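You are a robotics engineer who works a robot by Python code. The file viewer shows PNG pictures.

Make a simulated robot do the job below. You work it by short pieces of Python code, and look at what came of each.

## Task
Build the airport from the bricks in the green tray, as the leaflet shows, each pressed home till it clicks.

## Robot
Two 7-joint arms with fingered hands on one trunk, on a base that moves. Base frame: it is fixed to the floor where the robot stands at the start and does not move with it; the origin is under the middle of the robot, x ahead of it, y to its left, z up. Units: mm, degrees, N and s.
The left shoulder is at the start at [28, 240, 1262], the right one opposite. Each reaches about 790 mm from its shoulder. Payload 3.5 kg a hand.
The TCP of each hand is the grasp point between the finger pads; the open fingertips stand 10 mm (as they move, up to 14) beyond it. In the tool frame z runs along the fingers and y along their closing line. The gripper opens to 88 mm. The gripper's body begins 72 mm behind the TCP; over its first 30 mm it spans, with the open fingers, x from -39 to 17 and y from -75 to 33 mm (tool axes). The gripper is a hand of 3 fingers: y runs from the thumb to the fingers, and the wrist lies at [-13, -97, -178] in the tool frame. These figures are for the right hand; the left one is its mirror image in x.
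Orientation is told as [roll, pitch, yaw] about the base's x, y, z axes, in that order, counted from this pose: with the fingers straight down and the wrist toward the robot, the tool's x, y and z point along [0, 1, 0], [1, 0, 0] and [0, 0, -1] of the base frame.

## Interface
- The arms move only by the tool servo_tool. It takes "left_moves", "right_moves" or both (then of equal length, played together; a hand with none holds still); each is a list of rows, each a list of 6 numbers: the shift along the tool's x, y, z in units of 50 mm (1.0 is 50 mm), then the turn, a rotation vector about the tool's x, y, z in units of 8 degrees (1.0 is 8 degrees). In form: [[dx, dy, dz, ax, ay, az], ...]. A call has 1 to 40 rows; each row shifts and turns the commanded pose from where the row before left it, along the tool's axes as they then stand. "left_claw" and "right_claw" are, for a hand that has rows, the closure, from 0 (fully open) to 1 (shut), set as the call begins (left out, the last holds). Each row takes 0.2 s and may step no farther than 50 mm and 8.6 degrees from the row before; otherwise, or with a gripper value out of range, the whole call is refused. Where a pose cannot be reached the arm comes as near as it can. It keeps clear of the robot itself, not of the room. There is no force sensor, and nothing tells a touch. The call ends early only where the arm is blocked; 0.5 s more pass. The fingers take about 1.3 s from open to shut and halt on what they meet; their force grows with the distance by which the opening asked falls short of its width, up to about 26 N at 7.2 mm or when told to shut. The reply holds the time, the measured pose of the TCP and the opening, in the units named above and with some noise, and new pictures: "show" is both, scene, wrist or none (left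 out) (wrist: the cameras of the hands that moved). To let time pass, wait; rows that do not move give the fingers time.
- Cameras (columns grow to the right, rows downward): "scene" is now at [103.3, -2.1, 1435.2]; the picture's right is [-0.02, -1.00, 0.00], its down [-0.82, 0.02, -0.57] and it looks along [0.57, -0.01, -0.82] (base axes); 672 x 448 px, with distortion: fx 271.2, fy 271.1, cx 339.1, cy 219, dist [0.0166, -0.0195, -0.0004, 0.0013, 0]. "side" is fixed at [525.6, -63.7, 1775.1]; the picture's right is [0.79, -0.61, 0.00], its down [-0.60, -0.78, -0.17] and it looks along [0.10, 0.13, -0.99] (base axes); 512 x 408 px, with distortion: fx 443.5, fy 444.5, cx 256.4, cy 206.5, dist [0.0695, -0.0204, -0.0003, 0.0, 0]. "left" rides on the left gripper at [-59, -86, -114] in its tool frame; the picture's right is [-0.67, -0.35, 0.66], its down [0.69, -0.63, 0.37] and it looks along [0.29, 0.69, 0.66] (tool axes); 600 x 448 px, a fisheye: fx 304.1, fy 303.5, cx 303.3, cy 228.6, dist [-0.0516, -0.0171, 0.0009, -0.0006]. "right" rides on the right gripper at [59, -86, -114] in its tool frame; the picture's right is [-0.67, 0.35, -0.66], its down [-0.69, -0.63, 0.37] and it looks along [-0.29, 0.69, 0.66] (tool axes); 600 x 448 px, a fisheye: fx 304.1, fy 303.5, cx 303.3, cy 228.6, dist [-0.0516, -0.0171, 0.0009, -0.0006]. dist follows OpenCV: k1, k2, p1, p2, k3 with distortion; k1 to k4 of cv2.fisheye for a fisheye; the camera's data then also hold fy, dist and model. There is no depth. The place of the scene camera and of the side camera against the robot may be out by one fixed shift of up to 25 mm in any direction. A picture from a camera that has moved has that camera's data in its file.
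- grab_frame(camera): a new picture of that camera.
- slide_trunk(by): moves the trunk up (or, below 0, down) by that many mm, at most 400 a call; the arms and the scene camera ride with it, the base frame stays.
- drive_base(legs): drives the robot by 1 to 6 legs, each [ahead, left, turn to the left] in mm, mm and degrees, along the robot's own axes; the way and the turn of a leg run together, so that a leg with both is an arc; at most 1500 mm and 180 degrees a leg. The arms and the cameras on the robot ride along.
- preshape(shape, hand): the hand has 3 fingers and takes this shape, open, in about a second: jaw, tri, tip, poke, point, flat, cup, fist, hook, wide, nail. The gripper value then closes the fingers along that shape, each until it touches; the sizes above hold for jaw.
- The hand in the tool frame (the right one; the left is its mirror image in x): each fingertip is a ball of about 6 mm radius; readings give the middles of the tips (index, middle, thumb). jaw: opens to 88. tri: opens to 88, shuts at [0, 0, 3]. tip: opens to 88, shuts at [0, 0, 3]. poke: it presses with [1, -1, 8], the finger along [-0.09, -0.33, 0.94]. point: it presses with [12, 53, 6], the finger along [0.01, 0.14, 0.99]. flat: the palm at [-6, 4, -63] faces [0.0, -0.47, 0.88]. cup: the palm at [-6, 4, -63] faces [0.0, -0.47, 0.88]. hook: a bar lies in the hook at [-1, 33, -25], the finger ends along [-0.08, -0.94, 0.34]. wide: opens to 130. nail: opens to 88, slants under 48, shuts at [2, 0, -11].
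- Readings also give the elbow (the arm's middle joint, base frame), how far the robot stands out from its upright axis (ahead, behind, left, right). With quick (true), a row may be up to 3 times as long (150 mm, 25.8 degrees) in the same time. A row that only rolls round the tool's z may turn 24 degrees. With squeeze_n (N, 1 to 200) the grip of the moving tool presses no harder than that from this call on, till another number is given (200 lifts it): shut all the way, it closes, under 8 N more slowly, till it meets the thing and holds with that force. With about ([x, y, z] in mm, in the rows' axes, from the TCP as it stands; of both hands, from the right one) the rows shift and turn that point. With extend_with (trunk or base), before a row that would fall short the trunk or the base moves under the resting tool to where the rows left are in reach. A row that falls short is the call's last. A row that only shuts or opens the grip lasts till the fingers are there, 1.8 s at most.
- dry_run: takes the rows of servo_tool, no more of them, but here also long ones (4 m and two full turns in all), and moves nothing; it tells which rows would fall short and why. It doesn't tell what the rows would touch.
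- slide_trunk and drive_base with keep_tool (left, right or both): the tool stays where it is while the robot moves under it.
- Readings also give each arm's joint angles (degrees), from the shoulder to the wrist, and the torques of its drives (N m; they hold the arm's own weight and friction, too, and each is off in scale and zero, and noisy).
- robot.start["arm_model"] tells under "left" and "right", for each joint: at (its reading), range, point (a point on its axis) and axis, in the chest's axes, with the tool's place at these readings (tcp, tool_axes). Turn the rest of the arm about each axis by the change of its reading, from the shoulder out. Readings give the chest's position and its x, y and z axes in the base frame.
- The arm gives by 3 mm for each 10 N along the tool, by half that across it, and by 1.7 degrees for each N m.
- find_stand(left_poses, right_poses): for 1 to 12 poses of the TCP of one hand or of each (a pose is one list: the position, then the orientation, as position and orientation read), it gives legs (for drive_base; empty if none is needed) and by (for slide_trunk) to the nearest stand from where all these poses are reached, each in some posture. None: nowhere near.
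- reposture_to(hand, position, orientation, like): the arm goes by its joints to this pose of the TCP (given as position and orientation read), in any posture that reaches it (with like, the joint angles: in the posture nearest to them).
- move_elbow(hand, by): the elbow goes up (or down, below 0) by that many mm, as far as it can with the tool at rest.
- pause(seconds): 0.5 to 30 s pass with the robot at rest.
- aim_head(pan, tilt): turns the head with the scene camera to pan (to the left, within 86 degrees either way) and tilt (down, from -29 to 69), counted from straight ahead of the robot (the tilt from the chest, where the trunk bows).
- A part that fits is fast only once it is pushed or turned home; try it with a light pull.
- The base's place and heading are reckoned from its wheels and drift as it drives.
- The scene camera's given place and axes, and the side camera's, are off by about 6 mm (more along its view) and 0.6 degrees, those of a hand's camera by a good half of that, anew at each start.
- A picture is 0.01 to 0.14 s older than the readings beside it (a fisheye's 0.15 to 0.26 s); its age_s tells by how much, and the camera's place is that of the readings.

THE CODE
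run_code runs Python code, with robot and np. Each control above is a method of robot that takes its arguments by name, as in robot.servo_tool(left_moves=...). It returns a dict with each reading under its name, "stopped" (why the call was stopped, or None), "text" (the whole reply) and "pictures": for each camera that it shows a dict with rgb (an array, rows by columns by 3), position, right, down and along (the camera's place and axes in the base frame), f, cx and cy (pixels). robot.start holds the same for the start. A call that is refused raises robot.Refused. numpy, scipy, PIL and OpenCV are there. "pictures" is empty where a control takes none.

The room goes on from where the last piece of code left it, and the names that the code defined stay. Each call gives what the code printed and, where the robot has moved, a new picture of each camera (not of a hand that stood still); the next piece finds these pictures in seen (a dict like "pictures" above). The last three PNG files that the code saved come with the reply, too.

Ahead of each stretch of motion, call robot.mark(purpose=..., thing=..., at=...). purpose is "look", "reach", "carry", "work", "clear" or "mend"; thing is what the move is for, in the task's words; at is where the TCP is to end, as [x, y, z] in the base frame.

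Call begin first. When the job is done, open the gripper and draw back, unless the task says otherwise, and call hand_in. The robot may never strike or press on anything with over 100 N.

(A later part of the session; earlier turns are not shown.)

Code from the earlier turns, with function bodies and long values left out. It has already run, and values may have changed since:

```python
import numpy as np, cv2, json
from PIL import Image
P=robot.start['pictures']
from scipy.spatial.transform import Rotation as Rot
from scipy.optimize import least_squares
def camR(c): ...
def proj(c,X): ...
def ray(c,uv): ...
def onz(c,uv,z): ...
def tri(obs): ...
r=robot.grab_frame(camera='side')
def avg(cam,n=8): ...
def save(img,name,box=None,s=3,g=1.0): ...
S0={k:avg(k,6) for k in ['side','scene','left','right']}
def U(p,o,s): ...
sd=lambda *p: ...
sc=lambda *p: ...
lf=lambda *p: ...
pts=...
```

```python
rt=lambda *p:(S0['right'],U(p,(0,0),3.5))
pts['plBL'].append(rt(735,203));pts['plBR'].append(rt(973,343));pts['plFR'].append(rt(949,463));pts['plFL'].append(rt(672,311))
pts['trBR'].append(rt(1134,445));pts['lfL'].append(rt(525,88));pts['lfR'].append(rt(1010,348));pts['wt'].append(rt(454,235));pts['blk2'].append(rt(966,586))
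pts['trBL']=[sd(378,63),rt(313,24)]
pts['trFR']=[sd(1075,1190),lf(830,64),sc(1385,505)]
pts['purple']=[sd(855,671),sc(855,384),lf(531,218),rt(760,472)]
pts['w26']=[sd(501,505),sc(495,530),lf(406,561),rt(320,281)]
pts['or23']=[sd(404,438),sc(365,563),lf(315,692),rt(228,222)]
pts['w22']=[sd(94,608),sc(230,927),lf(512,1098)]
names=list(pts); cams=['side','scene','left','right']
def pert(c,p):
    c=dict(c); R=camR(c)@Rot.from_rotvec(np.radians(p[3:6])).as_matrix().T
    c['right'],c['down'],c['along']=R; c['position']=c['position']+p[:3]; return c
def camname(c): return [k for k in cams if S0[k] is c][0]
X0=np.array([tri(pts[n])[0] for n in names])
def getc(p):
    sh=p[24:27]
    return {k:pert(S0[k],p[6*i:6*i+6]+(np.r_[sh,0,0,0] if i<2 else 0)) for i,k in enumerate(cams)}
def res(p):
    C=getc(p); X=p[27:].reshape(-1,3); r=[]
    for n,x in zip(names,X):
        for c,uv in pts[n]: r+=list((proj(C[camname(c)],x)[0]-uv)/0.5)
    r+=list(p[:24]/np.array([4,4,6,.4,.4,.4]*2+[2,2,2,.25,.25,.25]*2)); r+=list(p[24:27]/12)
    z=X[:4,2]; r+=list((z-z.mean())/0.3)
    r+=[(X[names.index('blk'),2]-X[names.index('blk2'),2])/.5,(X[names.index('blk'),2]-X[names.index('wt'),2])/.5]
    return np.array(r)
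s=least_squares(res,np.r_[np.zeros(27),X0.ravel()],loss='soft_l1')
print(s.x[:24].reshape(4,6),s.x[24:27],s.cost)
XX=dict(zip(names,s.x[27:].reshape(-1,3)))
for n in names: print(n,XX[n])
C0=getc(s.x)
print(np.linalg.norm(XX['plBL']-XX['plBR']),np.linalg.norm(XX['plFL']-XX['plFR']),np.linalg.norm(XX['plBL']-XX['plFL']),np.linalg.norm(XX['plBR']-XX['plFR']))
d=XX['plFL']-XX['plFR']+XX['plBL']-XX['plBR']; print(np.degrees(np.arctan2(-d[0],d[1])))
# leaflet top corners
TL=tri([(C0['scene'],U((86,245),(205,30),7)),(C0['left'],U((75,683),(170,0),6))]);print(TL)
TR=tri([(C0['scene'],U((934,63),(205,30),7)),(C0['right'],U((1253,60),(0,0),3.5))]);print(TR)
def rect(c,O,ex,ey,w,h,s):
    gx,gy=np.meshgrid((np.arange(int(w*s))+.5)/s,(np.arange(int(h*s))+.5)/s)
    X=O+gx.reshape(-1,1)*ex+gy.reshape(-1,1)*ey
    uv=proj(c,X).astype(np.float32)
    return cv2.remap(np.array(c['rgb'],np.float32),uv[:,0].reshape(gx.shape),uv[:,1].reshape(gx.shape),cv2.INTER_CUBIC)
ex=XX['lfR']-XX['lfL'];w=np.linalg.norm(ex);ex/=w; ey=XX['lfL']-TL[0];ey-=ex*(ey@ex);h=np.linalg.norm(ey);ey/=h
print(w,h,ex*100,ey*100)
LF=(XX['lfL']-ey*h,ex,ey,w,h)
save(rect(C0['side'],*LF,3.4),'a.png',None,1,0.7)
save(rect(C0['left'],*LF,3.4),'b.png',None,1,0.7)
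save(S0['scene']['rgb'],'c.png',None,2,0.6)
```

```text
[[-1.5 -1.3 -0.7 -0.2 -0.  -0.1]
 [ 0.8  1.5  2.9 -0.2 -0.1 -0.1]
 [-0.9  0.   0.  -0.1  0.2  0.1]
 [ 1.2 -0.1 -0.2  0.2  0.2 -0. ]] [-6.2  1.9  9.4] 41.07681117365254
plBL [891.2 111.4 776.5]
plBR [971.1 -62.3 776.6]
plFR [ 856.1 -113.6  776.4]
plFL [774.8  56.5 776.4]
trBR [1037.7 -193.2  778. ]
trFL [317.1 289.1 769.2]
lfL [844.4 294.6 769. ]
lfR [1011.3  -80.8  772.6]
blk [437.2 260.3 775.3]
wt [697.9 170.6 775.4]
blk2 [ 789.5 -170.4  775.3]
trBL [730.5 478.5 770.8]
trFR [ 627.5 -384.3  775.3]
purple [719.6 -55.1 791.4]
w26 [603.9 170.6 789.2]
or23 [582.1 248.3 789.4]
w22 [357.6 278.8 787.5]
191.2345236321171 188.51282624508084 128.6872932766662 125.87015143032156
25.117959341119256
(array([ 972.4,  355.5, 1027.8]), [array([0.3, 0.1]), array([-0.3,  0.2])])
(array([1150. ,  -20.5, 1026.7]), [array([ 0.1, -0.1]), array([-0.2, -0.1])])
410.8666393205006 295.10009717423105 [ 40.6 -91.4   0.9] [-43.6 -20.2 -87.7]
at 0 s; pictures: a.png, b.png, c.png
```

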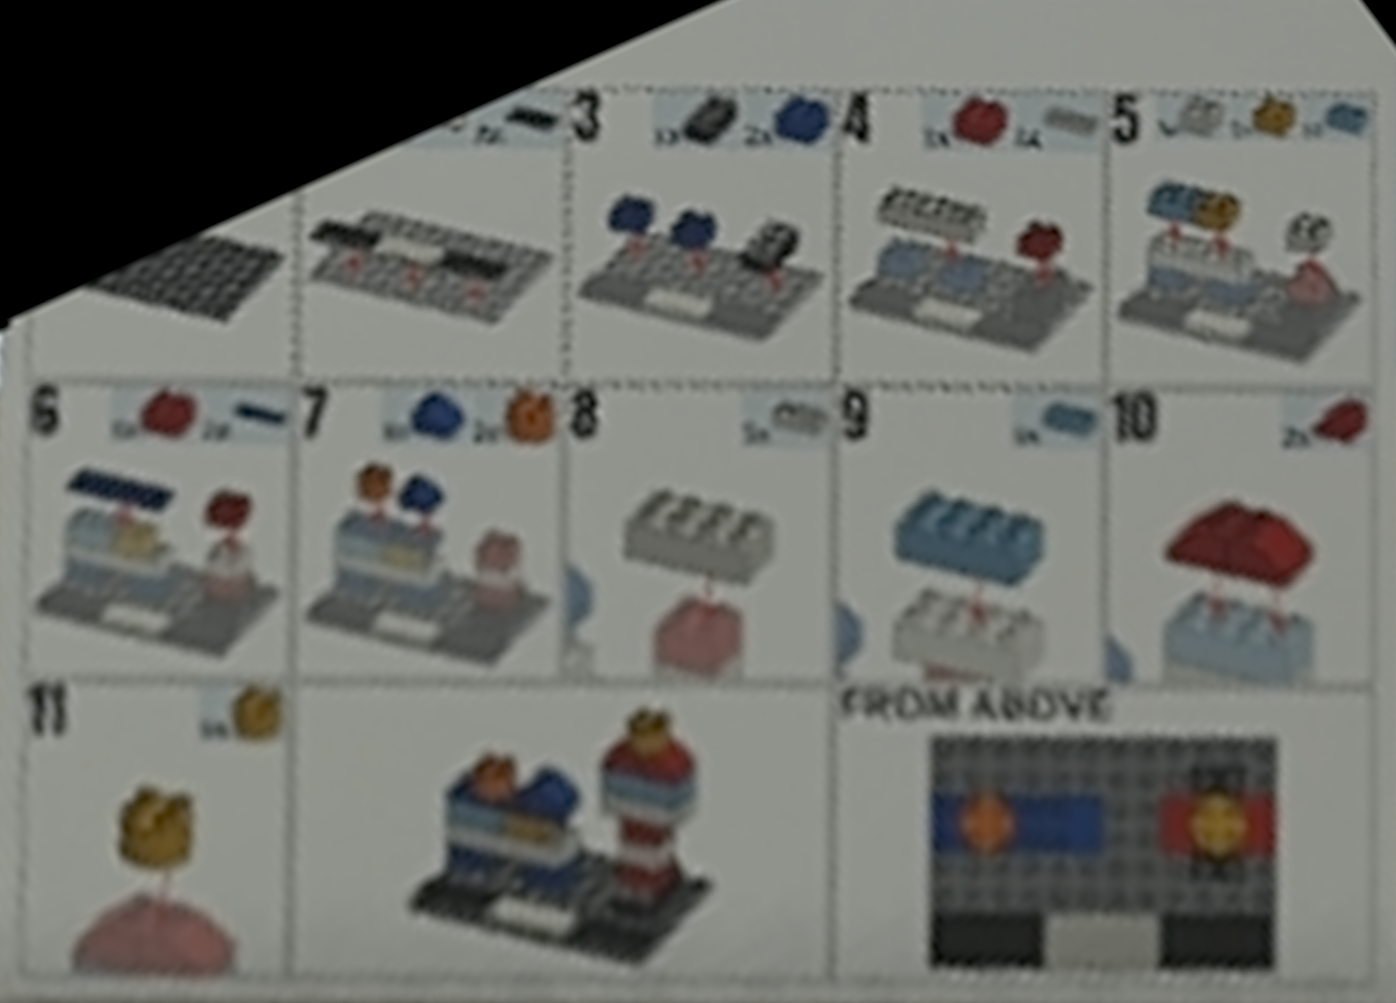

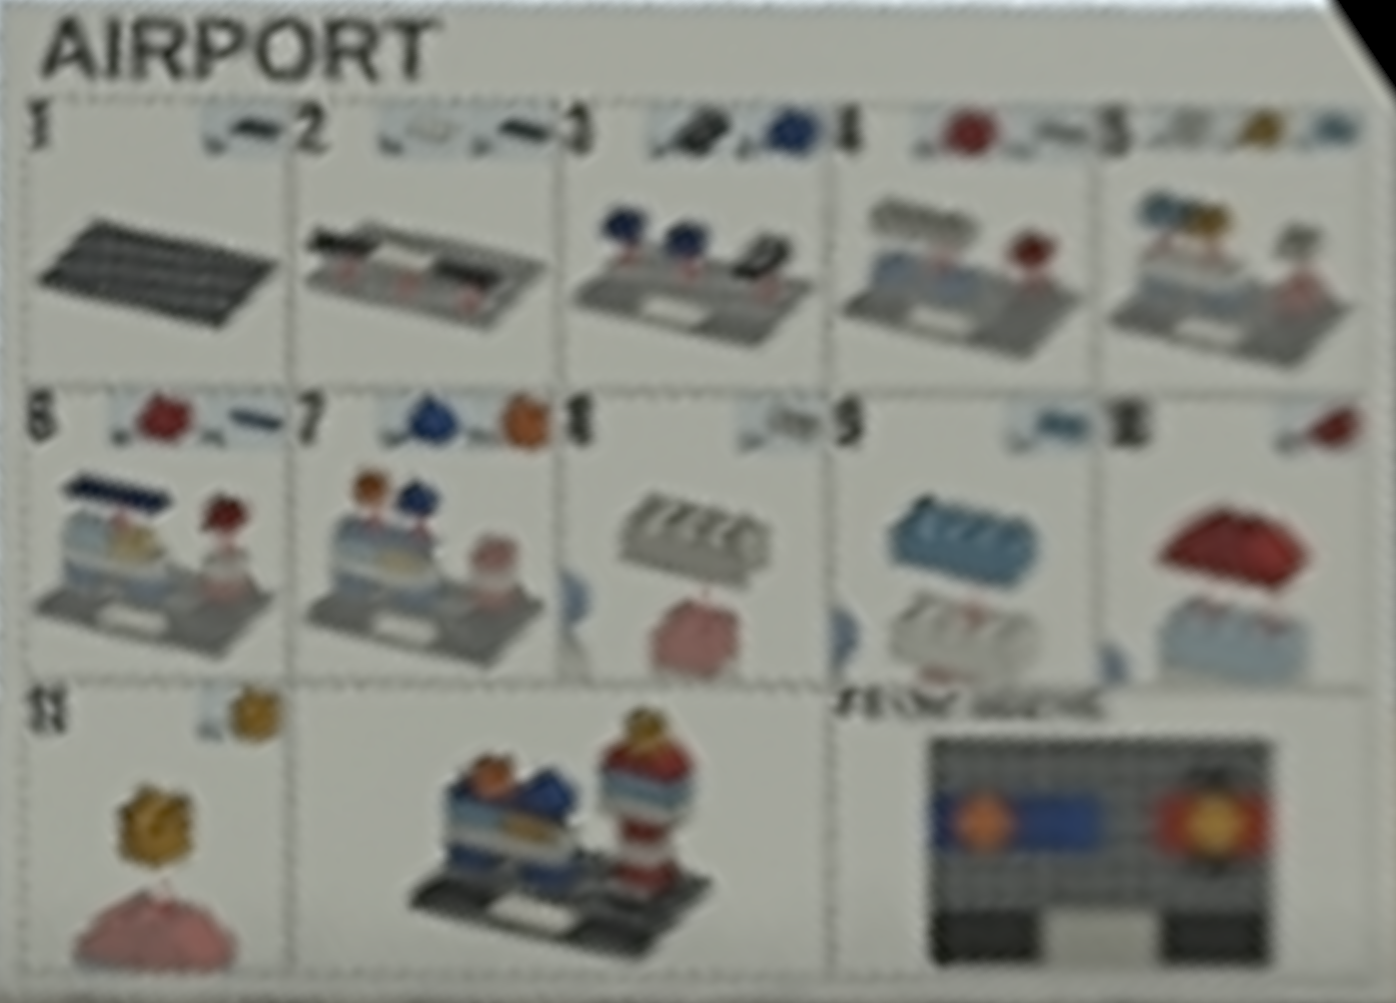

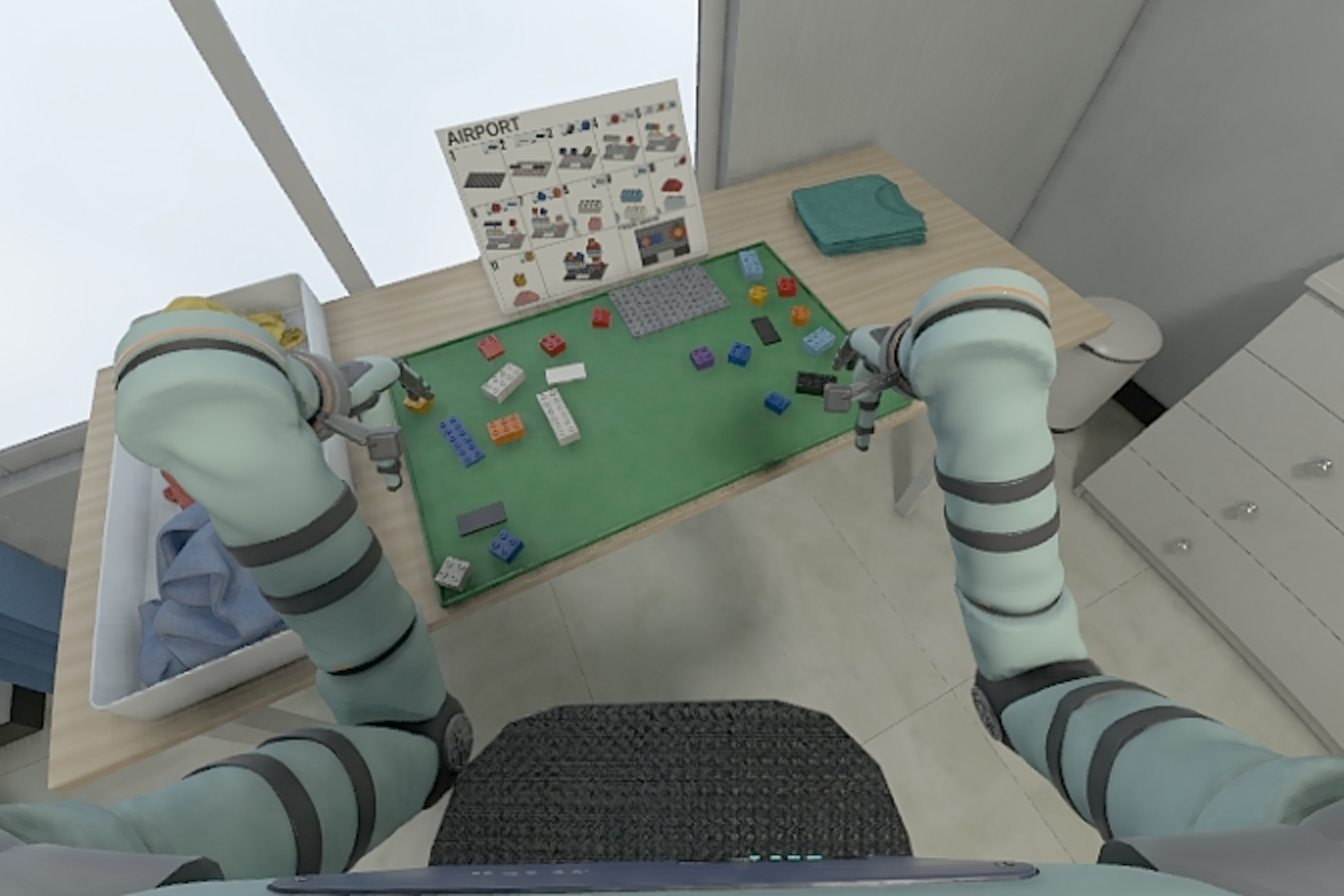

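```python
ZT=769.0
cs=C0['side']
def sp(p,z): return onz(cs,U(p,(80,30),3.5),z)[0]
# top-face corners (enlarged side picture)
B0={'yel22':([(316,203),(360,193),(371,238),(327,249)],19.2),
'slopeA':([(542,201),(589,205),(581,262),(534,254)],10),
'blueplate':([(327,309),(370,317),(331,451),(288,440)],6.4),
'w24':([(450,313),(545,307),(548,353),(453,359)],19.2),
'redA':([(640,314),(686,318),(682,363),(636,359)],19.2),
'slopeB':([(777,376),(816,345),(839,380),(804,412)],10),
'or23':([(383,401),(446,431),(425,474),(361,444)],19.2),
'wtile':([(591,386),(665,442),(636,478),(562,421)],6.4),
'w26':([(512,433),(553,452),(488,577),(447,557)],19.2),
'btileL':([(190,517),(270,564),(245,602),(165,555)],6.4),
'w22':([(62,594),(105,577),(123,620),(79,638)],19.2),
'blueL':([(166,625),(213,622),(216,670),(169,673)],19.2),
'purple':([(845,639),(886,660),(865,703),(823,682)],19.2),
'blueR':([(898,720),(948,713),(956,762),(905,770)],19.2),
'btileR':([(1056,698),(1095,723),(1042,803),(1002,777)],6.4),
'bslope':([(829,879),(878,879),(878,932),(829,932)],10),
'black24':([(916,922),(962,901),(1008,995),(963,1017)],19.2),
'lb23':([(1066,856),(1141,868),(1133,922),(1058,909)],19.2),
'redB':([(1235,675),(1267,712),(1229,745),(1196,708)],19.2),
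'lb24':([(1256,525),(1293,557),(1226,628),(1189,594)],19.2),
'yround':([(1120,640),(1170,640),(1170,686),(1120,686)],19.2),
'oround':([(1126,777),(1177,777),(1177,826),(1126,826)],19.2)}
th0=np.radians(24.6); eu=np.array([np.cos(th0),np.sin(th0),0]); ev=np.array([-np.sin(th0),np.cos(th0),0])
BP={}
for k,(cn,h) in B0.items():
    X=np.array([sp(p,ZT+h) for p in cn]); c=X.mean(0)
    e1=(X[1]-X[0]+X[2]-X[3])/2; e2=(X[3]-X[0]+X[2]-X[1])/2
    L=e1 if np.linalg.norm(e1)>np.linalg.norm(e2) else e2; Sh=e2 if L is e1 else e1
    a=np.degrees(np.arctan2(L[1],L[0])); a=(a+90)%180-90
    BP[k]=(c,a)
    print(f"{k:10s} {c} uv {c@eu:.0f} {c@ev:.0f} size {np.linalg.norm(L):.1f} {np.linalg.norm(Sh):.1f} long-axis {a:.0f} rel {((a-24.6+90)%180-90):.0f}")
for n in ['plFL','plFR','plBL','plBR','trFL','trFR','trBL','trBR','lfL','lfR']: print(n,XX[n]@eu,XX[n]@ev)
for p in [(340,1130),(300,1040),(230,985),(160,958)]:
    print([sp(p,z) for z in (300,600,800,1000)])
for p in [(430,1100),(300,910),(260,862),(460,1145)]:
    print([sp(p,z) for z in (50,150,250)])
for p in [(280,352),(336,350),(390,350),(410,357)]:
    print([onz(C0['scene'],p,z)[0] for z in (600,800,1000,1100)])
```

```text
yel22      [640.3 393.5 788.2] uv 746 91 size 33.0 30.3 long-axis 67 rel 42
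slopeA     [754.8 302.2 779. ] uv 812 -39 size 39.5 32.3 long-axis 45 rel 20
blueplate  [568.1 315.4 775.4] uv 648 50 size 95.3 29.7 long-axis 38 rel 13
w24        [676.  267.3 788.2] uv 726 -38 size 63.5 32.0 long-axis -34 rel -58
redA       [759.4 198.3 788.2] uv 773 -136 size 31.3 30.9 long-axis 47 rel 23
slopeB     [823.2 118.  779. ] uv 798 -235 size 33.3 29.6 long-axis 3 rel -21
or23       [582.8 248.4 788.2] uv 633 -17 size 46.9 32.3 long-axis -63 rel -88
wtile      [697.3 169.9 775.4] uv 705 -136 size 63.2 31.3 long-axis -76 rel 80
w26        [606.  173.4 788.2] uv 623 -95 size 93.6 30.1 long-axis 26 rel 1
btileL     [437.3 260.2 775.4] uv 506 54 size 62.0 29.7 long-axis -68 rel 87
w22        [356.8 279.2 788.2] uv 441 105 size 31.1 29.3 long-axis 76 rel 52
blueL      [391.6 219.2 788.2] uv 447 36 size 31.4 29.9 long-axis 58 rel 34
purple     [720.9 -54.5 788.2] uv 633 -350 size 31.5 29.7 long-axis 25 rel 0
blueR      [ 728.7 -117.6  788.2] uv 614 -410 size 32.7 31.8 long-axis -29 rel -54
btileR     [ 790.  -170.6  775.4] uv 647 -484 size 63.1 29.5 long-axis 17 rel -8
bslope     [ 627.5 -169.9  779. ] uv 500 -416 size 32.9 31.0 long-axis 51 rel 26
black24    [ 659.6 -235.   788.2] uv 502 -488 size 62.9 31.7 long-axis 77 rel 53
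lb23       [ 755.1 -254.3  788.2] uv 581 -546 size 46.7 33.6 long-axis -47 rel -71
redB       [ 894.7 -220.1  788.2] uv 722 -573 size 33.2 30.2 long-axis 2 rel -23
lb24       [ 957.  -158.3  788.2] uv 804 -542 size 64.7 31.0 long-axis 8 rel -17
yround     [ 871.3 -163.9  788.2] uv 724 -512 size 31.7 29.8 long-axis -38 rel -62
oround     [ 816.5 -233.1  788.2] uv 645 -552 size 31.9 30.8 long-axis -37 rel -62
plFL 728.003536505887 -271.2096241301322
plFR 731.1266091919574 -459.69657815224053
plBL 856.6813209531267 -269.6496448850237
plBR 856.9910580022465 -460.8839085781179
trFL 408.6325283972253 130.88155781698734
trFR 410.55242354509335 -610.5765913905535
trBL 863.354662873994 130.9695914008154
trBR 863.0726542961311 -607.6585963517904
lfL 890.3674807165035 -83.65043711620959
lfR 885.8924085334992 -494.47696945697487
[array([182.8, -88.7, 300. ]), array([250.6, -83.5, 600. ]), array([295.7, -80.1, 800. ]), array([ 340.9,  -76.6, 1000. ])]
[array([199.8,  -2.2, 300. ]), array([264.1, -14.5, 600. ]), array([307. , -22.7, 800. ]), array([ 349.9,  -30.9, 1000. ])]
[array([177.5,  77.4, 300. ]), array([246.4,  49. , 600. ]), array([292.2,  30. , 800. ]), array([ 338.1,   11.1, 1000. ])]
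[array([140.9, 136.9, 300. ]), array([217.1,  96.5, 600. ]), array([267.9,  69.5, 800. ]), array([ 318.8,   42.6, 1000. ])]
[array([ 219.6, -127.4,   50. ]), array([ 236.8, -123.7,  150. ]), array([ 254., -120.,  250.])]
[array([225.4, 119.2,  50. ]), array([242.3, 108.7, 150. ]), array([259.1,  98.2, 250. ])]
[array([221., 188.,  50.]), array([238.1, 173.5, 150. ]), array([255.2, 159.1, 250. ])]
[array([ 217.7, -183.7,   50. ]), array([ 235.1, -176.8,  150. ]), array([ 252.4, -169.8,  250. ])]
[array([229.3, 162. , 600. ]), array([198.3, 124. , 800. ]), array([ 167.3,   86.1, 1000. ]), array([ 151.8,   67.2, 1100. ])]
[array([231. ,   3.4, 600. ]), array([199.6,   2.9, 800. ]), array([ 168.2,    2.4, 1000. ]), array([ 152.5,    2.2, 1100. ])]
[array([ 227.9, -150.1,  600. ]), array([ 197.2, -114.3,  800. ]), array([ 166.6,  -78.6, 1000. ]), array([ 151.2,  -60.8, 1100. ])]
[array([ 209. , -203.8,  600. ]), array([ 182.8, -155.4,  800. ]), array([ 156.6, -107. , 1000. ]), array([ 143.5,  -82.8, 1100. ])]
at 0 s; pictures: none, as the robot has not moved
```

```python
R0=np.array([[0,1,0],[1,0,0],[0,0,-1.]]).T
def oR(o): return Rot.from_euler('xyz',o,degrees=True).as_matrix()@R0
def Ro(R): return Rot.from_matrix(R@R0.T).as_euler('xyz',degrees=True)
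def uvp(u,v,z): return eu*u+ev*v+np.array([0,0,z])
def pose(u,v,z,yaw): return [float(x) for x in list(uvp(u,v,z))+[0,0,24.6+yaw]]
RP=[pose(808,-430,785,0),pose(808,-430,950,0),pose(744,-430,780,0),pose(808,-285,785,0),pose(647,-484,775,82),pose(502,-488,780,-37),pose(804,-542,780,73)]
LP=[pose(808,-430,800,0),pose(808,-430,950,0),pose(808,-285,785,0),pose(744,-300,780,0),pose(705,-136,775,-10)]
for a in [dict(right_poses=RP),dict(left_poses=LP),dict(left_poses=LP,right_poses=RP),dict(right_poses=RP[:1]),dict(left_poses=LP[:1])]:
    r=robot.find_stand(**a); print(r['text'])
print(robot.start['text'])
```

```text
legs: [[300.0, -150.0, 0.0], [0.0, 0.0, 30.0]]
by: -100.0
legs: [[300.0, -150.0, 0.0]]
by: -200.0
legs: None
by: None
legs: [[225.0, 0.0, 0.0], [0.0, 0.0, 15.0]]
by: -200.0
legs: [[300.0, -150.0, 0.0]]
by: -200.0
time_s: 0.0
left_position: [387.3, 236.9, 1041.0]
left_orientation: [0.0, 0.1, 0.0]
left_width: 87.8
left_shape: jaw
left_fingertips: [[-5.4, 48.5, 2.8], [8.9, 49.2, 3.5], [0.5, -50.0, 1.4]]
left_joint angles: [19.6, -7.3, 11.9, 138.1, 61.5, -156.5, 56.1]
left_joint torques: [7.53, -0.01, -0.84, 4.52, 0.01, 0.37, -0.01]
left_elbow: [135.9, 200.8, 981.3]
right_position: [429.7, -186.3, 1027.3]
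right_orientation: [0.0, 0.0, 0.0]
right_width: 87.6
right_shape: jaw
right_fingertips: [[5.6, 48.9, 1.8], [-8.7, 49.9, 3.7], [0.2, -49.4, 1.1]]
right_joint angles: [22.5, 11.7, -8.2, 128.2, 60.5, -141.1, 74.0]
right_joint torques: [8.38, 0.66, -0.64, 3.62, 0.05, -0.02, -0.05]
right_elbow: [160.3, -288.4, 990.2]
trunk travel left (down, up): [-336.0, 118.0]
robot x, y, heading: [-2.3, 0.9, 0.1]
stands out: [493.0, 230.0, 307.0, 346.0]
chest position: [-16.2, 0.9, 1261.9]
chest axes: [[0.9992, 0.0, -0.0403], [0.0, 1.0, 0.0001], [0.0403, -0.0001, 0.9992]]
head pan, tilt: [-1.2, 53.2]
at 0 s; pictures: scene, side
```

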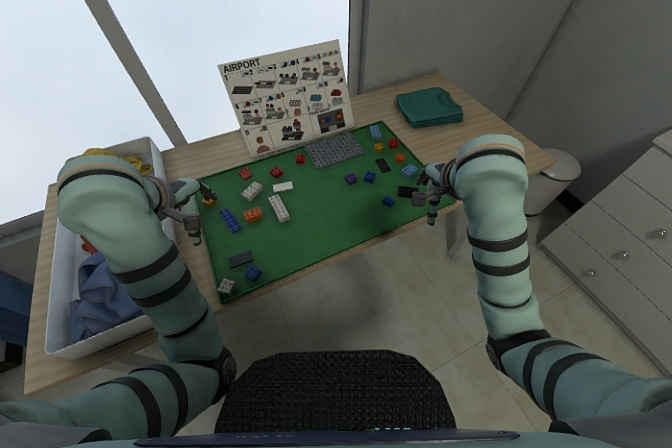

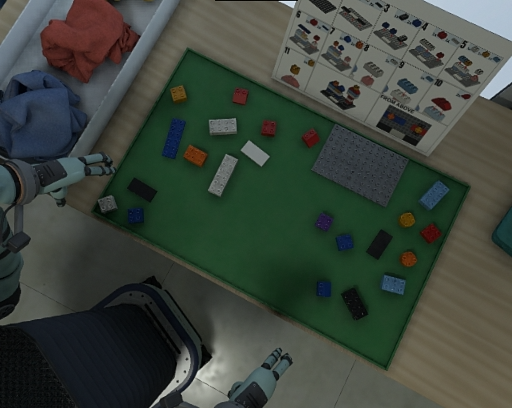

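```python
AM=robot.start['arm_model']
AMn={h:dict(at=np.array(AM[h]['at']),rng=np.array(AM[h]['range']),pt=np.array(AM[h]['point']),ax=np.array(AM[h]['axis'])/np.linalg.norm(AM[h]['axis'],axis=1)[:,None],tcp=np.array(AM[h]['tcp']),R=np.array(AM[h]['tool_axes']).T) for h in AM}
def rodr(a,t):
    K=np.array([[0,-a[2],a[1]],[a[2],0,-a[0]],[-a[1],a[0],0]]); return np.eye(3)+np.sin(t)*K+(1-np.cos(t))*K@K
def fk(h,q,full=False):
    m=AMn[h]; R=np.eye(3); t=np.zeros(3); P=[];A=[]
    for i in range(7):
        P.append(R@m['pt'][i]+t); A.append(R@m['ax'][i])
        Ri=rodr(m['ax'][i],np.radians(q[i]-m['at'][i])); ti=m['pt'][i]-Ri@m['pt'][i]
        t=R@ti+t; R=R@Ri
    p=R@m['tcp']+t; Rt=R@m['R']
    if full: return p,Rt,np.array(P),np.array(A)
    return p,Rt
def ik(h,p,R,q0,it=60,mar=3):
    m=AMn[h]; q=np.array(q0,float); lo=m['rng'][:,0]+mar; hi=m['rng'][:,1]-mar
    for k in range(it):
        pp,RR,P,A=fk(h,q,True)
        e=np.r_[p-pp,200*Rot.from_matrix(R@RR.T).as_rotvec()]
        if np.linalg.norm(e)<0.2: break
        J=np.r_[np.cross(A,pp-P).T,200*A.T]
        n=np.linalg.norm(e); 
        if n>60: e*=60/n
        w=np.ones(7)
        for _ in range(3):
            Jw=J*w; dq=w*(Jw.T@np.linalg.solve(Jw@Jw.T+100*np.eye(6),e))
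            bad=((q<=lo+1e-6)&(dq<0))|((q>=hi-1e-6)&(dq>0))
            if not bad.any(): break
            w[bad]=0
        q=np.clip(q+np.degrees(dq),lo,hi)
    pp,RR=fk(h,q); e=np.r_[p-pp,200*Rot.from_matrix(R@RR.T).as_rotvec()]
    return q,np.linalg.norm(e)
def Rz(a): return rodr([0,0,1],np.radians(a))
def Ry(a): return rodr([0,1,0],np.radians(a))
def Rx(a): return rodr([1,0,0],np.radians(a))
# reach map for right hand, upright chest, tool z down; rows: ahead, cols: left
for dz in (-400,-320,-240):
  for yaw in (-45,0,45,90):
    print('dz',dz,'yaw',yaw)
    for y in (150,50,-50,-150,-250,-350):
        s='';q=AMn['right']['at']
        for x in range(250,801,50):
            qq,e=ik('right',np.array([x+16,y,dz]),Rz(yaw)@R0,q,40)
            if e<1:q=qq
            s+=(f'{qq[3]:4.0f}' if e<1 else '   .')
        print(f'  y={y:4d}',s)
```

```text
dz -400 yaw -45
  y= 150    .   .   .   .   .   .   .   .   .   .   .   .
  y=  50   94  89  81  72  60  43   .   .   .   .   .   .
  y= -50  114 108 101  93  82  70  53  11   .   .   .   .
  y=-150  128 122 114 106  95  84  69  49   .   .   .   .
  y=-250  135 128 121 112 102  90  76  58  27   .   .   .
  y=-350  134 128 120 112 101  90  76  58  26   .   .   .
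dz -400 yaw 0
  y= 150   90  85  78  69  58  39   .   .   .   .   .   .
  y=  50  111 106 100  92  82  70  54  23   .   .   .   .
  y= -50  127 121 115 107  97  86  72  54  11   .   .   .
  y=-150  136 130 123 115 105  94  81  65  41   .   .   .
  y=-250  138 132 124 116 106  95  82  67  44   .   .   .
  y=-350  131 126 119 111 101  90  77  60  34   .   .   .
dz -400 yaw 45
  y= 150  101  95  88  78  66  49   .   .   .   .   .   .
  y=  50  118 112 105  96  85  71  53  11   .   .   .   .
  y= -50  130 123 115 106  95  82  67  45   .   .   .   .
  y=-150  134 127 119 109  99  86  71  51   .   .   .   .
  y=-250  130 124 116 106  96  83  68  47   .   .   .   .
  y=-350  120 114 106  97  87  74  57  26   .   .   .   .
dz -400 yaw 90
  y= 150   96  88  77  64  45   .   .   .   .   .   .   .
  y=  50  112 103  93  82  67  47   .   .   .   .   .   .
  y= -50  121 112 102  91  77  60  32   .   .   .   .   .
  y=-150  123 115 105  93  80  63  38   .   .   .   .   .
  y=-250  119 110 101  89  76  58  28   .   .   .   .   .
  y=-350  108 100  90  78  64  42   .   .   .   .   .   .
dz -320 yaw -45
  y= 150    .   .   .   .  36   .   .   .   .   .   .   .
  y=  50    .   .   .  83  73  59  37   .   .   .   .   .
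  y= -50  124 118 111 103  93  81  66  45   .   .   .   .
  y=-150  139 132 125 116 105  94  80  64  38   .   .   .
  y=-250    . 140 132 122 112 100  87  71  49   .   .   .
  y=-350    . 140 131 122 111 100  87  71  49   .   .   .
dz -320 yaw 0
  y= 150  100  95  89  81  70  56  34   .   .   .   .   .
  y=  50  121 116 110 102  93  81  67  48   .   .   .   .
  y= -50  138 132 125 117 107  96  83  68  45   .   .   .
  y=-150    . 141 133 124 115 104  91  76  57  20   .   .
  y=-250    .   . 136 127 116 105  93  78  59  26   .   .
  y=-350    . 137 130 121 111 100  88  72  52   .   .   .
dz -320 yaw 45
  y= 150  111 105  98  89  77  63  43   .   .   .   .   .
  y=  50  129 123 115 105  95  82  67  45   .   .   .   .
  y= -50  141 133 125 115 105  92  78  60  30   .   .   .
  y=-150    . 138 129 119 108  96  82  65  39   .   .   .
  y=-250    . 135 126 117 106  94  79  62  33   .   .   .
  y=-350  131 124 116 107  97  84  69  49   .   .   .   .
dz -320 yaw 90
  y= 150  106  98  88  76  60  36   .   .   .   .   .   .
  y=  50  122 113 103  92  78  62  35   .   .   .   .   .
  y= -50  132 122 112 101  88  72  52   .   .   .   .   .
  y=-150  134 125 115 103  90  75  55   .   .   .   .   .
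  y=-250  130 121 111  99  86  71  49   .   .   .   .   .
  y=-350  118 110 100  89  75  58  27   .   .   .   .   .
dz -240 yaw -45
  y= 150    .   .   .   .  48   .   .   .   .   .   .   .
  y=  50    .   .   .   .   .  66  49   .   .   .   .   .
  y= -50    .   .   .   .  99  87  73  55  14   .   .   .
  y=-150    . 139 131 122 111 100  87  71  49   .   .   .
  y=-250    .   . 139 129 118 106  93  78  58  20   .   .
  y=-350    .   . 139 129 118 106  93  77  58  18   .   .
dz -240 yaw 0
  y= 150    .   .  95  87  77  65  47   .   .   .   .   .
  y=  50  127 122 116 108  98  88  74  57  26   .   .   .
  y= -50    . 139 131 123 113 102  90  75  55   .   .   .
  y=-150    .   . 141 131 121 110  97  83  65  39   .   .
  y=-250    .   .   . 134 123 111  99  84  67  42   .   .
  y=-350    .   . 137 128 118 106  94  79  61  30   .   .
dz -240 yaw 45
  y= 150  117 111 104  95  84  71  53   .   .   .   .   .
  y=  50  136 129 121 111 101  88  74  55   .   .   .   .
  y= -50    . 141 132 122 111  99  85  68  44   .   .   .
  y=-150    .   . 136 126 115 102  88  72  50   .   .   .
  y=-250    .   . 133 123 112 100  86  69  46   .   .   .
  y=-350  138 131 123 113 103  90  76  58  22   .   .   .
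dz -240 yaw 90
  y= 150  112 103  94  82  68  48   .   .   .   .   .   .
  y=  50  128 119 109  98  85  69  47   .   .   .   .   .
  y= -50  139 129 118 107  94  79  60  28   .   .   .   .
  y=-150    . 132 121 109  96  82  63  35   .   .   .   .
  y=-250  137 127 117 105  92  77  58  22   .   .   .   .
  y=-350  124 116 106  95  82  65  42   .   .   .   .   .
at 0 s; pictures: none, as the robot has not moved
```

```python
def st(**a):
    r=robot.find_stand(**a)
    if r['legs'] is None: return None
    if not r['legs']: return 'here',r['by']
    l=r['legs'][0]; p=np.array([l[0],l[1],0]); return r['legs'],r['by'],'uv',round(p@eu),round(p@ev)
for u in (700,760,820,880,940,1000,1100):
    print(u,st(right_poses=[pose(u,-430,785,0)]),st(left_poses=[pose(u,-100,785,0)]))
print(st(right_poses=[pose(808,-430,785,0)],left_poses=[pose(808,-430,826,0)]))
print(st(right_poses=[pose(808,-430,785,0),pose(808,-350,785,0),pose(804,-542,780,73)],left_poses=[pose(808,-285,785,0)]))
```

```text
700 ([[150.0, 0.0, 0.0]], -300.0, 'uv', 136, -62) ('here', -300.0)
760 ([[225.0, 75.0, 0.0]], -200.0, 'uv', 236, -25) ([[75.0, 0.0, 0.0]], -300.0, 'uv', 68, -31)
820 ([[225.0, 75.0, 0.0], [0.0, 0.0, 15.0]], -200.0, 'uv', 236, -25) ([[150.0, 0.0, 0.0]], -200.0, 'uv', 136, -62)
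880 ([[300.0, 0.0, 0.0], [0.0, 0.0, 15.0]], -200.0, 'uv', 273, -125) ([[150.0, 0.0, 0.0]], -300.0, 'uv', 136, -62)
940 ([[300.0, 0.0, 0.0], [0.0, 0.0, 30.0]], -200.0, 'uv', 273, -125) ([[225.0, -75.0, 0.0]], -300.0, 'uv', 173, -162)
1000 ([[300.0, -75.0, 0.0], [0.0, 0.0, 60.0]], -200.0, 'uv', 242, -193) ([[225.0, -75.0, 0.0], [0.0, 0.0, -15.0]], -300.0, 'uv', 173, -162)
1100 ([[375.0, -225.0, 0.0], [0.0, 0.0, 90.0]], -200.0, 'uv', 247, -361) ([[300.0, -75.0, 0.0], [0.0, 0.0, -30.0]], -200.0, 'uv', 242, -193)
([[375.0, -150.0, 0.0], [0.0, 0.0, 15.0]], -200.0, 'uv', 279, -292)
([[375.0, -150.0, 0.0], [0.0, 0.0, 15.0]], -200.0, 'uv', 279, -292)
at 0 s; pictures: scene, side
```

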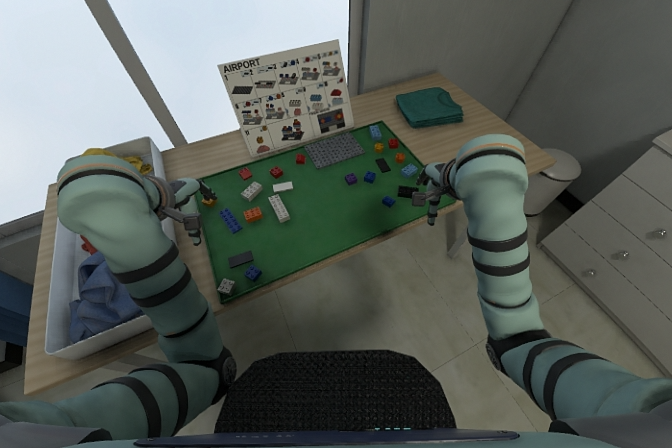

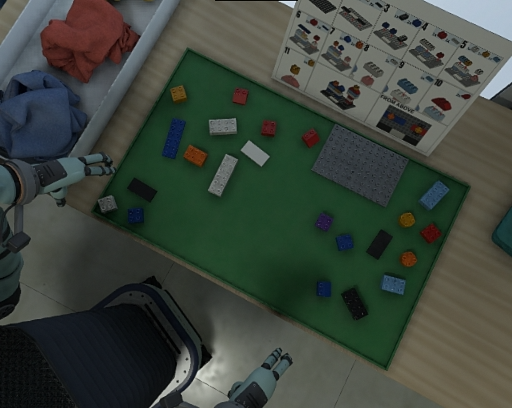

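```python
im=S0['side']['rgb'].copy()
im=cv2.resize(im[240:408,0:260],None,fx=5,fy=5,interpolation=cv2.INTER_CUBIC); im=(255*(np.clip(im,0,255)/255)**0.5).astype(np.uint8)
for x,col in ((100,(255,0,0)),(150,(0,255,0)),(200,(255,255,0))):
    for z in range(300,1301,100):
        p=(proj(C0['side'],[x,0,z])[0]-[0,240]+.5)*5
        cv2.circle(im,(int(p[0]),int(p[1])),3,col,-1); cv2.putText(im,str(z),(int(p[0])+4,int(p[1])),0,.4,col,1)
Image.fromarray(im).save('a.png')
save(S0['right']['rgb'],'b.png',None,2,0.55)
save(S0['left']['rgb'],'c.png',None,2,0.55)
```

```text
at 0 s; pictures: a.png, b.png, c.png
```

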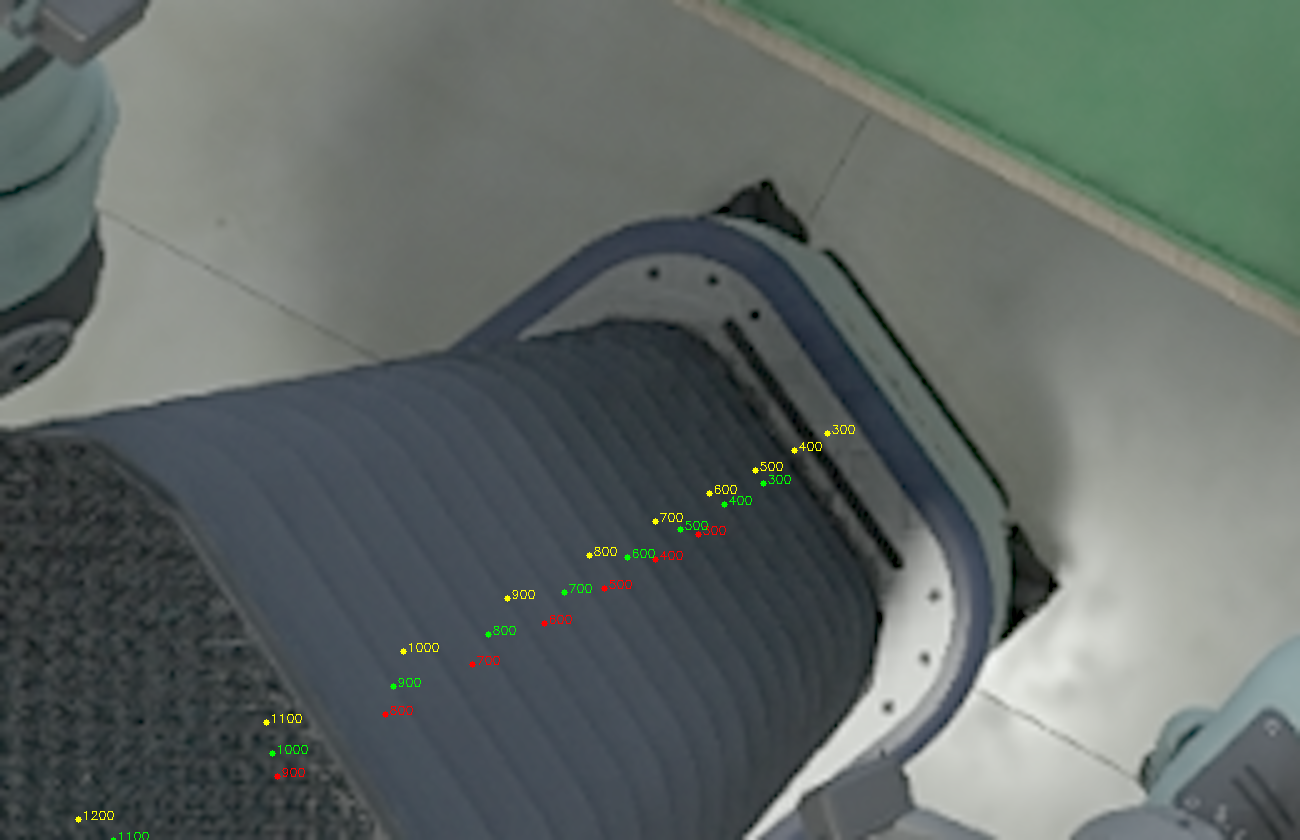

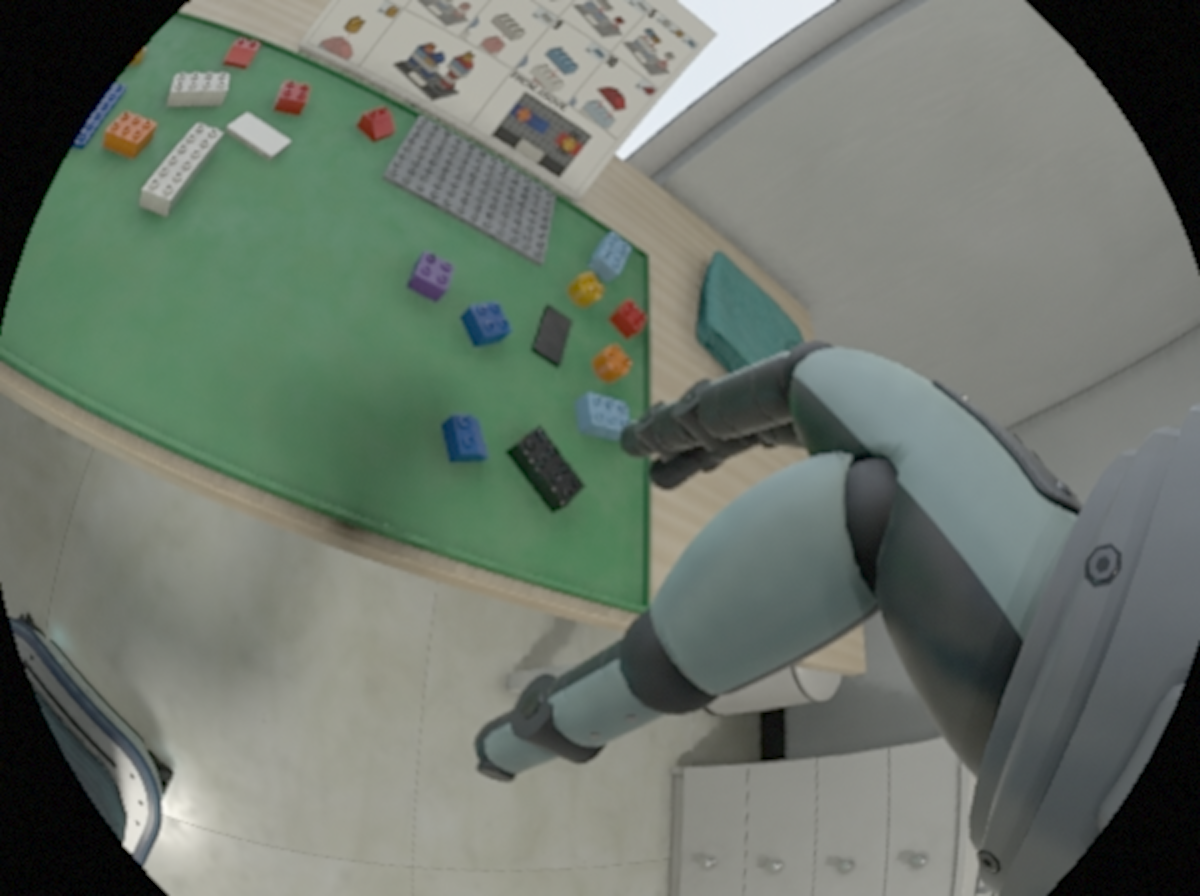

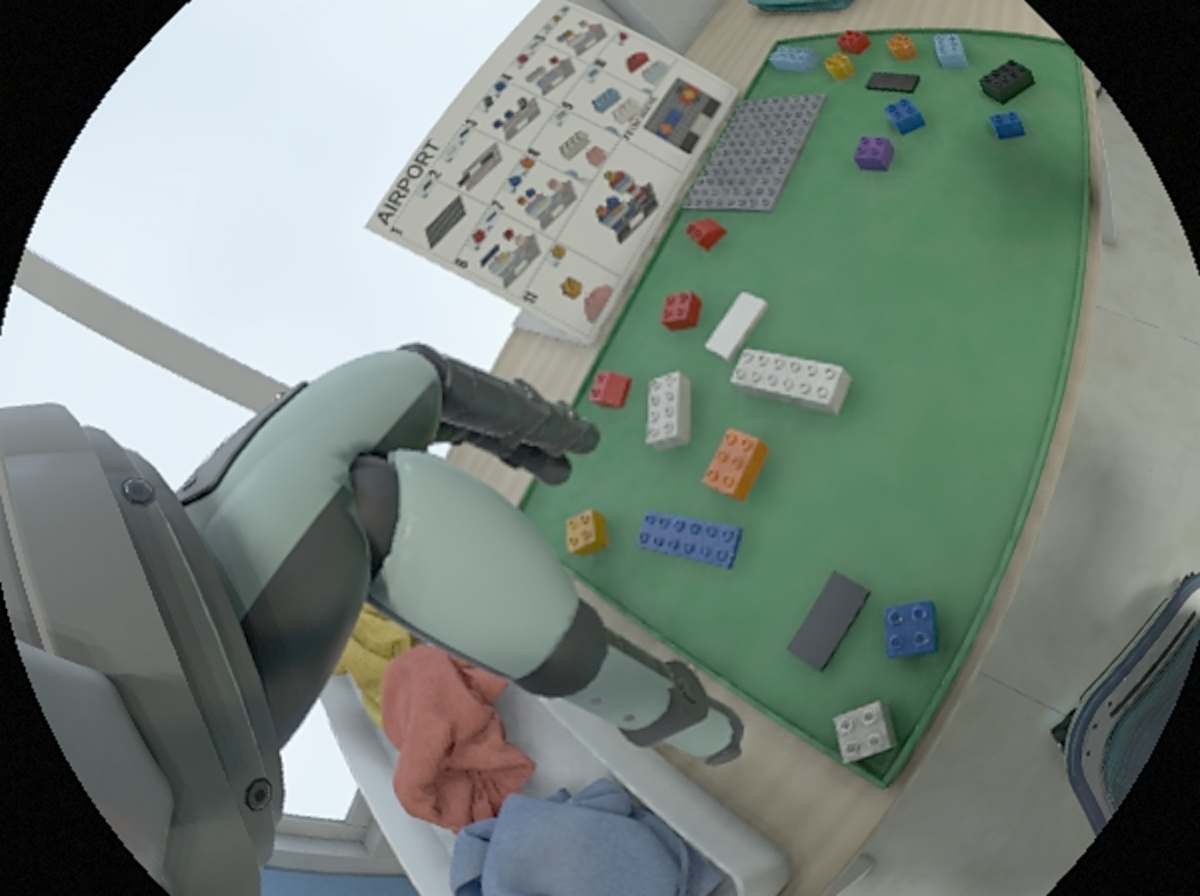

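```python
CH=np.array(robot.start['chest axes']).T
def chestT(bu,bv,hd,h):
    Rb=Rz(hd); return np.array([bu,bv,0])+Rb@np.array([-14,0,1262-h]), Rb@CH
T=[('L','btileL',506,54,773,-3),('L','wtile',705,-136,773,-10),('L','blueL',447,36,782,-56),('L','blueL',447,36,782,34),('L','w26',623,-95,782,-89),('L','redA',773,-136,782,23),('L','redA',773,-136,782,-67),('L','w22',441,105,782,-38),
('L','yel',746,91,782,-48),('L','yel',746,91,782,42),('L','bplate',648,50,773,-77),('L','w24',726,-38,782,32),('L','slA',812,-39,782,-70),('L','slB',798,-235,782,-21),
('L','tile0',744,-302,780,0),('L','tile1',744,-366,780,0),('L','b0',808,-286,789,0),('L','w26p',808,-318,808,0),('L','tw3',808,-430,827,0),('L','tw7',808,-446,904,0),
('R','btileR',647,-484,773,82),('R','black',502,-488,782,53),('R','black',502,-488,782,-37),('R','blueR',614,-410,782,36),('R','redB',722,-573,782,-23),('R','redB',722,-573,782,67),('R','lb23',581,-546,782,19),('R','bsl',500,-416,782,28),('R','lb24',804,-542,782,73),('R','lb24',804,-542,782,-17),
('R','tile2',744,-430,780,0),('R','b1',808,-350,789,0),('R','tw1',808,-430,789,0),('R','tw1',808,-430,789,90),('R','lb23p',808,-294,827,0),('R','tw8',808,-430,960,0)]
def evalstand(bu,bv,hd,h):
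    o,Rc=chestT(bu,bv,hd,h); out=[]
    for hh,n,u,v,z,yaw in T:
        H='left' if hh=='L' else 'right'
        q,e=ik(H,Rc.T@(np.array([u,v,z])-o),Rc.T@Rz(yaw)@R0,AMn[H]['at'],60)
        out.append(f'{q[3]:4.0f}' if e<1 else f'X{e:3.0f}')
    return out
cands=[(200,-360,0,150),(200,-330,0,150),(200,-300,0,150),(210,-340,0,170),(210,-340,0,200)]
O=[evalstand(*c) for c in cands]
for i,t in enumerate(T): print(f'{str(t):45s}',*[o[i] for o in O])
```

```text
('L', 'btileL', 506, 54, 773, -3)              127  131  134  133  137
('L', 'wtile', 705, -136, 773, -10)            102  102  102  107  109
('L', 'blueL', 447, 36, 782, -56)              121  126  130  128  130
('L', 'blueL', 447, 36, 782, 34)              X  9 X 23 X 33 X 35 X 40
('L', 'w26', 623, -95, 782, -89)                93   95   96   99  101
('L', 'redA', 773, -136, 782, 23)               85   84   82   89   92
('L', 'redA', 773, -136, 782, -67)              60   61   62   67   70
('L', 'w22', 441, 105, 782, -38)               115  121  126  122  125
('L', 'yel', 746, 91, 782, -48)                 47   55   62   60   63
('L', 'yel', 746, 91, 782, 42)                  81   84   86   88   90
('L', 'bplate', 648, 50, 773, -77)              71   76   81   80   82
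('L', 'w24', 726, -38, 782, 32)                 96   97   97  101  104
('L', 'slA', 812, -39, 782, -70)              X 18   11   27   33   39
('L', 'slB', 798, -235, 782, -21)               74   72   70   78   81
('L', 'tile0', 744, -302, 780, 0)               85   81   77   88   90
('L', 'tile1', 744, -366, 780, 0)               76   71   65   78   81
('L', 'b0', 808, -286, 789, 0)                  68   64   60   72   74
('L', 'w26p', 808, -318, 808, 0)                66   62   56   69   71
('L', 'tw3', 808, -430, 827, 0)                 44   31 X  8   45   48
('L', 'tw7', 808, -446, 904, 0)                 46   34 X  6   45   46
('R', 'btileR', 647, -484, 773, 82)             94   94   93   98  101
('R', 'black', 502, -488, 782, 53)             135  135  135  140 X  7
('R', 'black', 502, -488, 782, -37)            132  135  138  138  141
('R', 'blueR', 614, -410, 782, 36)             114  116  118  120  122
('R', 'redB', 722, -573, 782, -23)              99   99   99  103  106
('R', 'redB', 722, -573, 782, 67)               79   77   74   83   85
('R', 'lb23', 581, -546, 782, 19)              128  128  127  132  135
('R', 'bsl', 500, -416, 782, 28)               135  138  140  141 X  8
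('R', 'lb24', 804, -542, 782, 73)               40   38   34   49   53
('R', 'lb24', 804, -542, 782, -17)              75   76   77   81   84
('R', 'tile2', 744, -430, 780, 0)               87   89   91   93   96
('R', 'b1', 808, -350, 789, 0)                  55   61   65   65   68
('R', 'tw1', 808, -430, 789, 0)                 68   71   73   76   78
('R', 'tw1', 808, -430, 789, 90)              X 13 X 17 X 13   25   33
('R', 'lb23p', 808, -294, 827, 0)               46   54   61   58   60
('R', 'tw8', 808, -430, 960, 0)                 77   80   82   82   82
at 0 s; pictures: none, as the robot has not moved
```

```python
for p in [(200,745),(400,848),(600,950),(900,1112)]:
    x=sp(p,765); print(x@eu,x@ev)
LAST=robot.start
def show(r):
    for k in ['stopped','time_s','left_position','left_orientation','left_width','right_position','right_orientation','right_width','left_elbow','right_elbow','robot x, y, heading','chest position','stands out','trunk travel left (down, up)']:
        if k in r: print(k,r[k],end='; ')
    print()
tgt=uvp(198,-355,0)[:2]-np.array([-2.3,0.9]); th=np.radians(24.5)
V=np.array([[np.sin(th),-(1-np.cos(th))],[1-np.cos(th),np.sin(th)]])/th
leg=np.linalg.solve(V,tgt); print(leg)
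robot.mark(purpose='reach',thing='bricks in the green tray',at=[float(x) for x in uvp(628,-541,1027)])
r=robot.drive_base(legs=[[float(leg[0]),float(leg[1]),24.5]]); LAST=r; show(r)
```

```text
394.61290110388796 5.948541860404131
396.7146226484436 -141.60487424548978
399.8485096423527 -286.34230087870833
400.47454841362685 -498.8420400037174
[ 273.5 -308.1]
stopped None; time_s 3.2; left_position [588.3, 134.4, 1041.5]; left_orientation [-0.1, 0.2, 24.8]; left_width 87.8; right_position [803.9, -233.5, 1027.5]; right_orientation [0.0, 0.3, 24.8]; right_width 87.7; left_elbow [375.5, -6.8, 982.9]; right_elbow [599.6, -436.6, 995.2]; robot x, y, heading [334.3, -243.6, 24.6]; chest position [321.4, -251.0, 1262.0]; stands out [493.0, 258.0, 306.0, 346.0]; trunk travel left (down, up) [-336.0, 118.0];
at 3 s; pictures: scene, right, left, side
```

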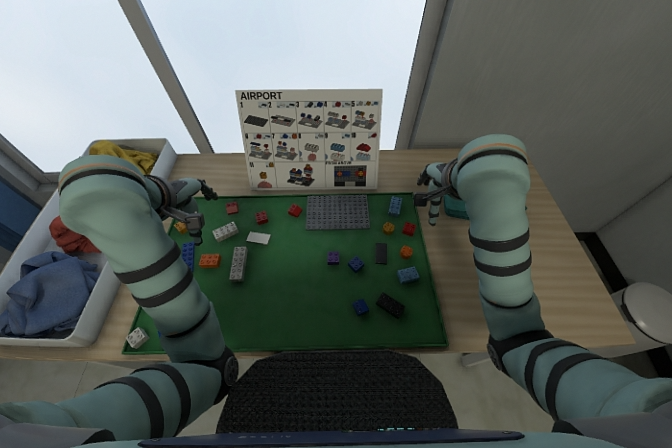

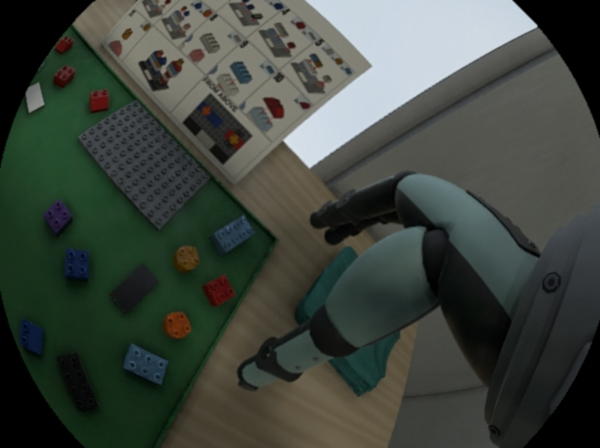

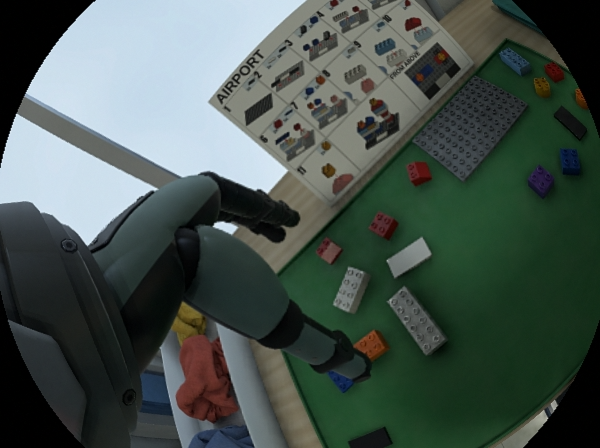

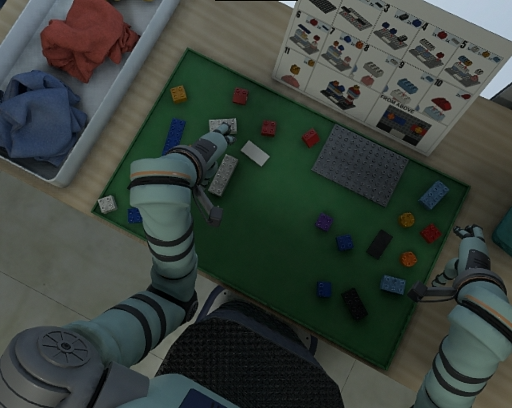

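```python
def rd():
    return robot.grab_frame(camera='side')
print(rd().keys())
S1={k:avg(k,5) for k in ['side','scene','left','right']}; R1=LAST
robot.mark(purpose='reach',thing='bricks in the green tray',at=[803.9,-233.5,877.])
r=robot.slide_trunk(by=-150); LAST=r; show(r); R2=r
S2={k:avg(k,5) for k in ['side','scene','left','right']}
print(r['chest axes'],r['left_joint angles'],r['right_joint angles'])
save(S2['right']['rgb'],'a.png',(0,0,400,300),3.4,0.7)
save(S2['left']['rgb'],'b.png',(200,0,600,300),3.4,0.7)
save(S2['scene']['rgb'],'c.png',(200,30,460,260),5,0.7)
```

```text
dict_keys(['stopped', 'text', 'taken', 'pictures'])
stopped None; time_s 5.9; left_position [593.4, 138.7, 869.6]; left_orientation [0.0, 3.5, 24.9]; left_width 87.8; right_position [803.8, -232.5, 877.3]; right_orientation [0.0, 0.2, 24.8]; right_width 87.7; left_elbow [326.1, 136.8, 830.9]; right_elbow [630.4, -429.7, 822.9]; robot x, y, heading [334.1, -243.6, 24.6]; chest position [363.1, -230.8, 1107.8]; stands out [493.0, 258.0, 412.0, 353.0]; trunk travel left (down, up) [-186.0, 268.0]; 
[[0.8909, 0.4121, -0.1909], [-0.4198, 0.9076, 0.0001], [0.1733, 0.08, 0.9816]] [20.0, 23.0, 0.1, 144.1, 87.3, -157.1, 91.7] [27.1, 13.5, -7.6, 138.7, 73.3, -156.8, 88.8]
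at 6 s; pictures: scene, right, left, side, a.png, b.png, c.png
```

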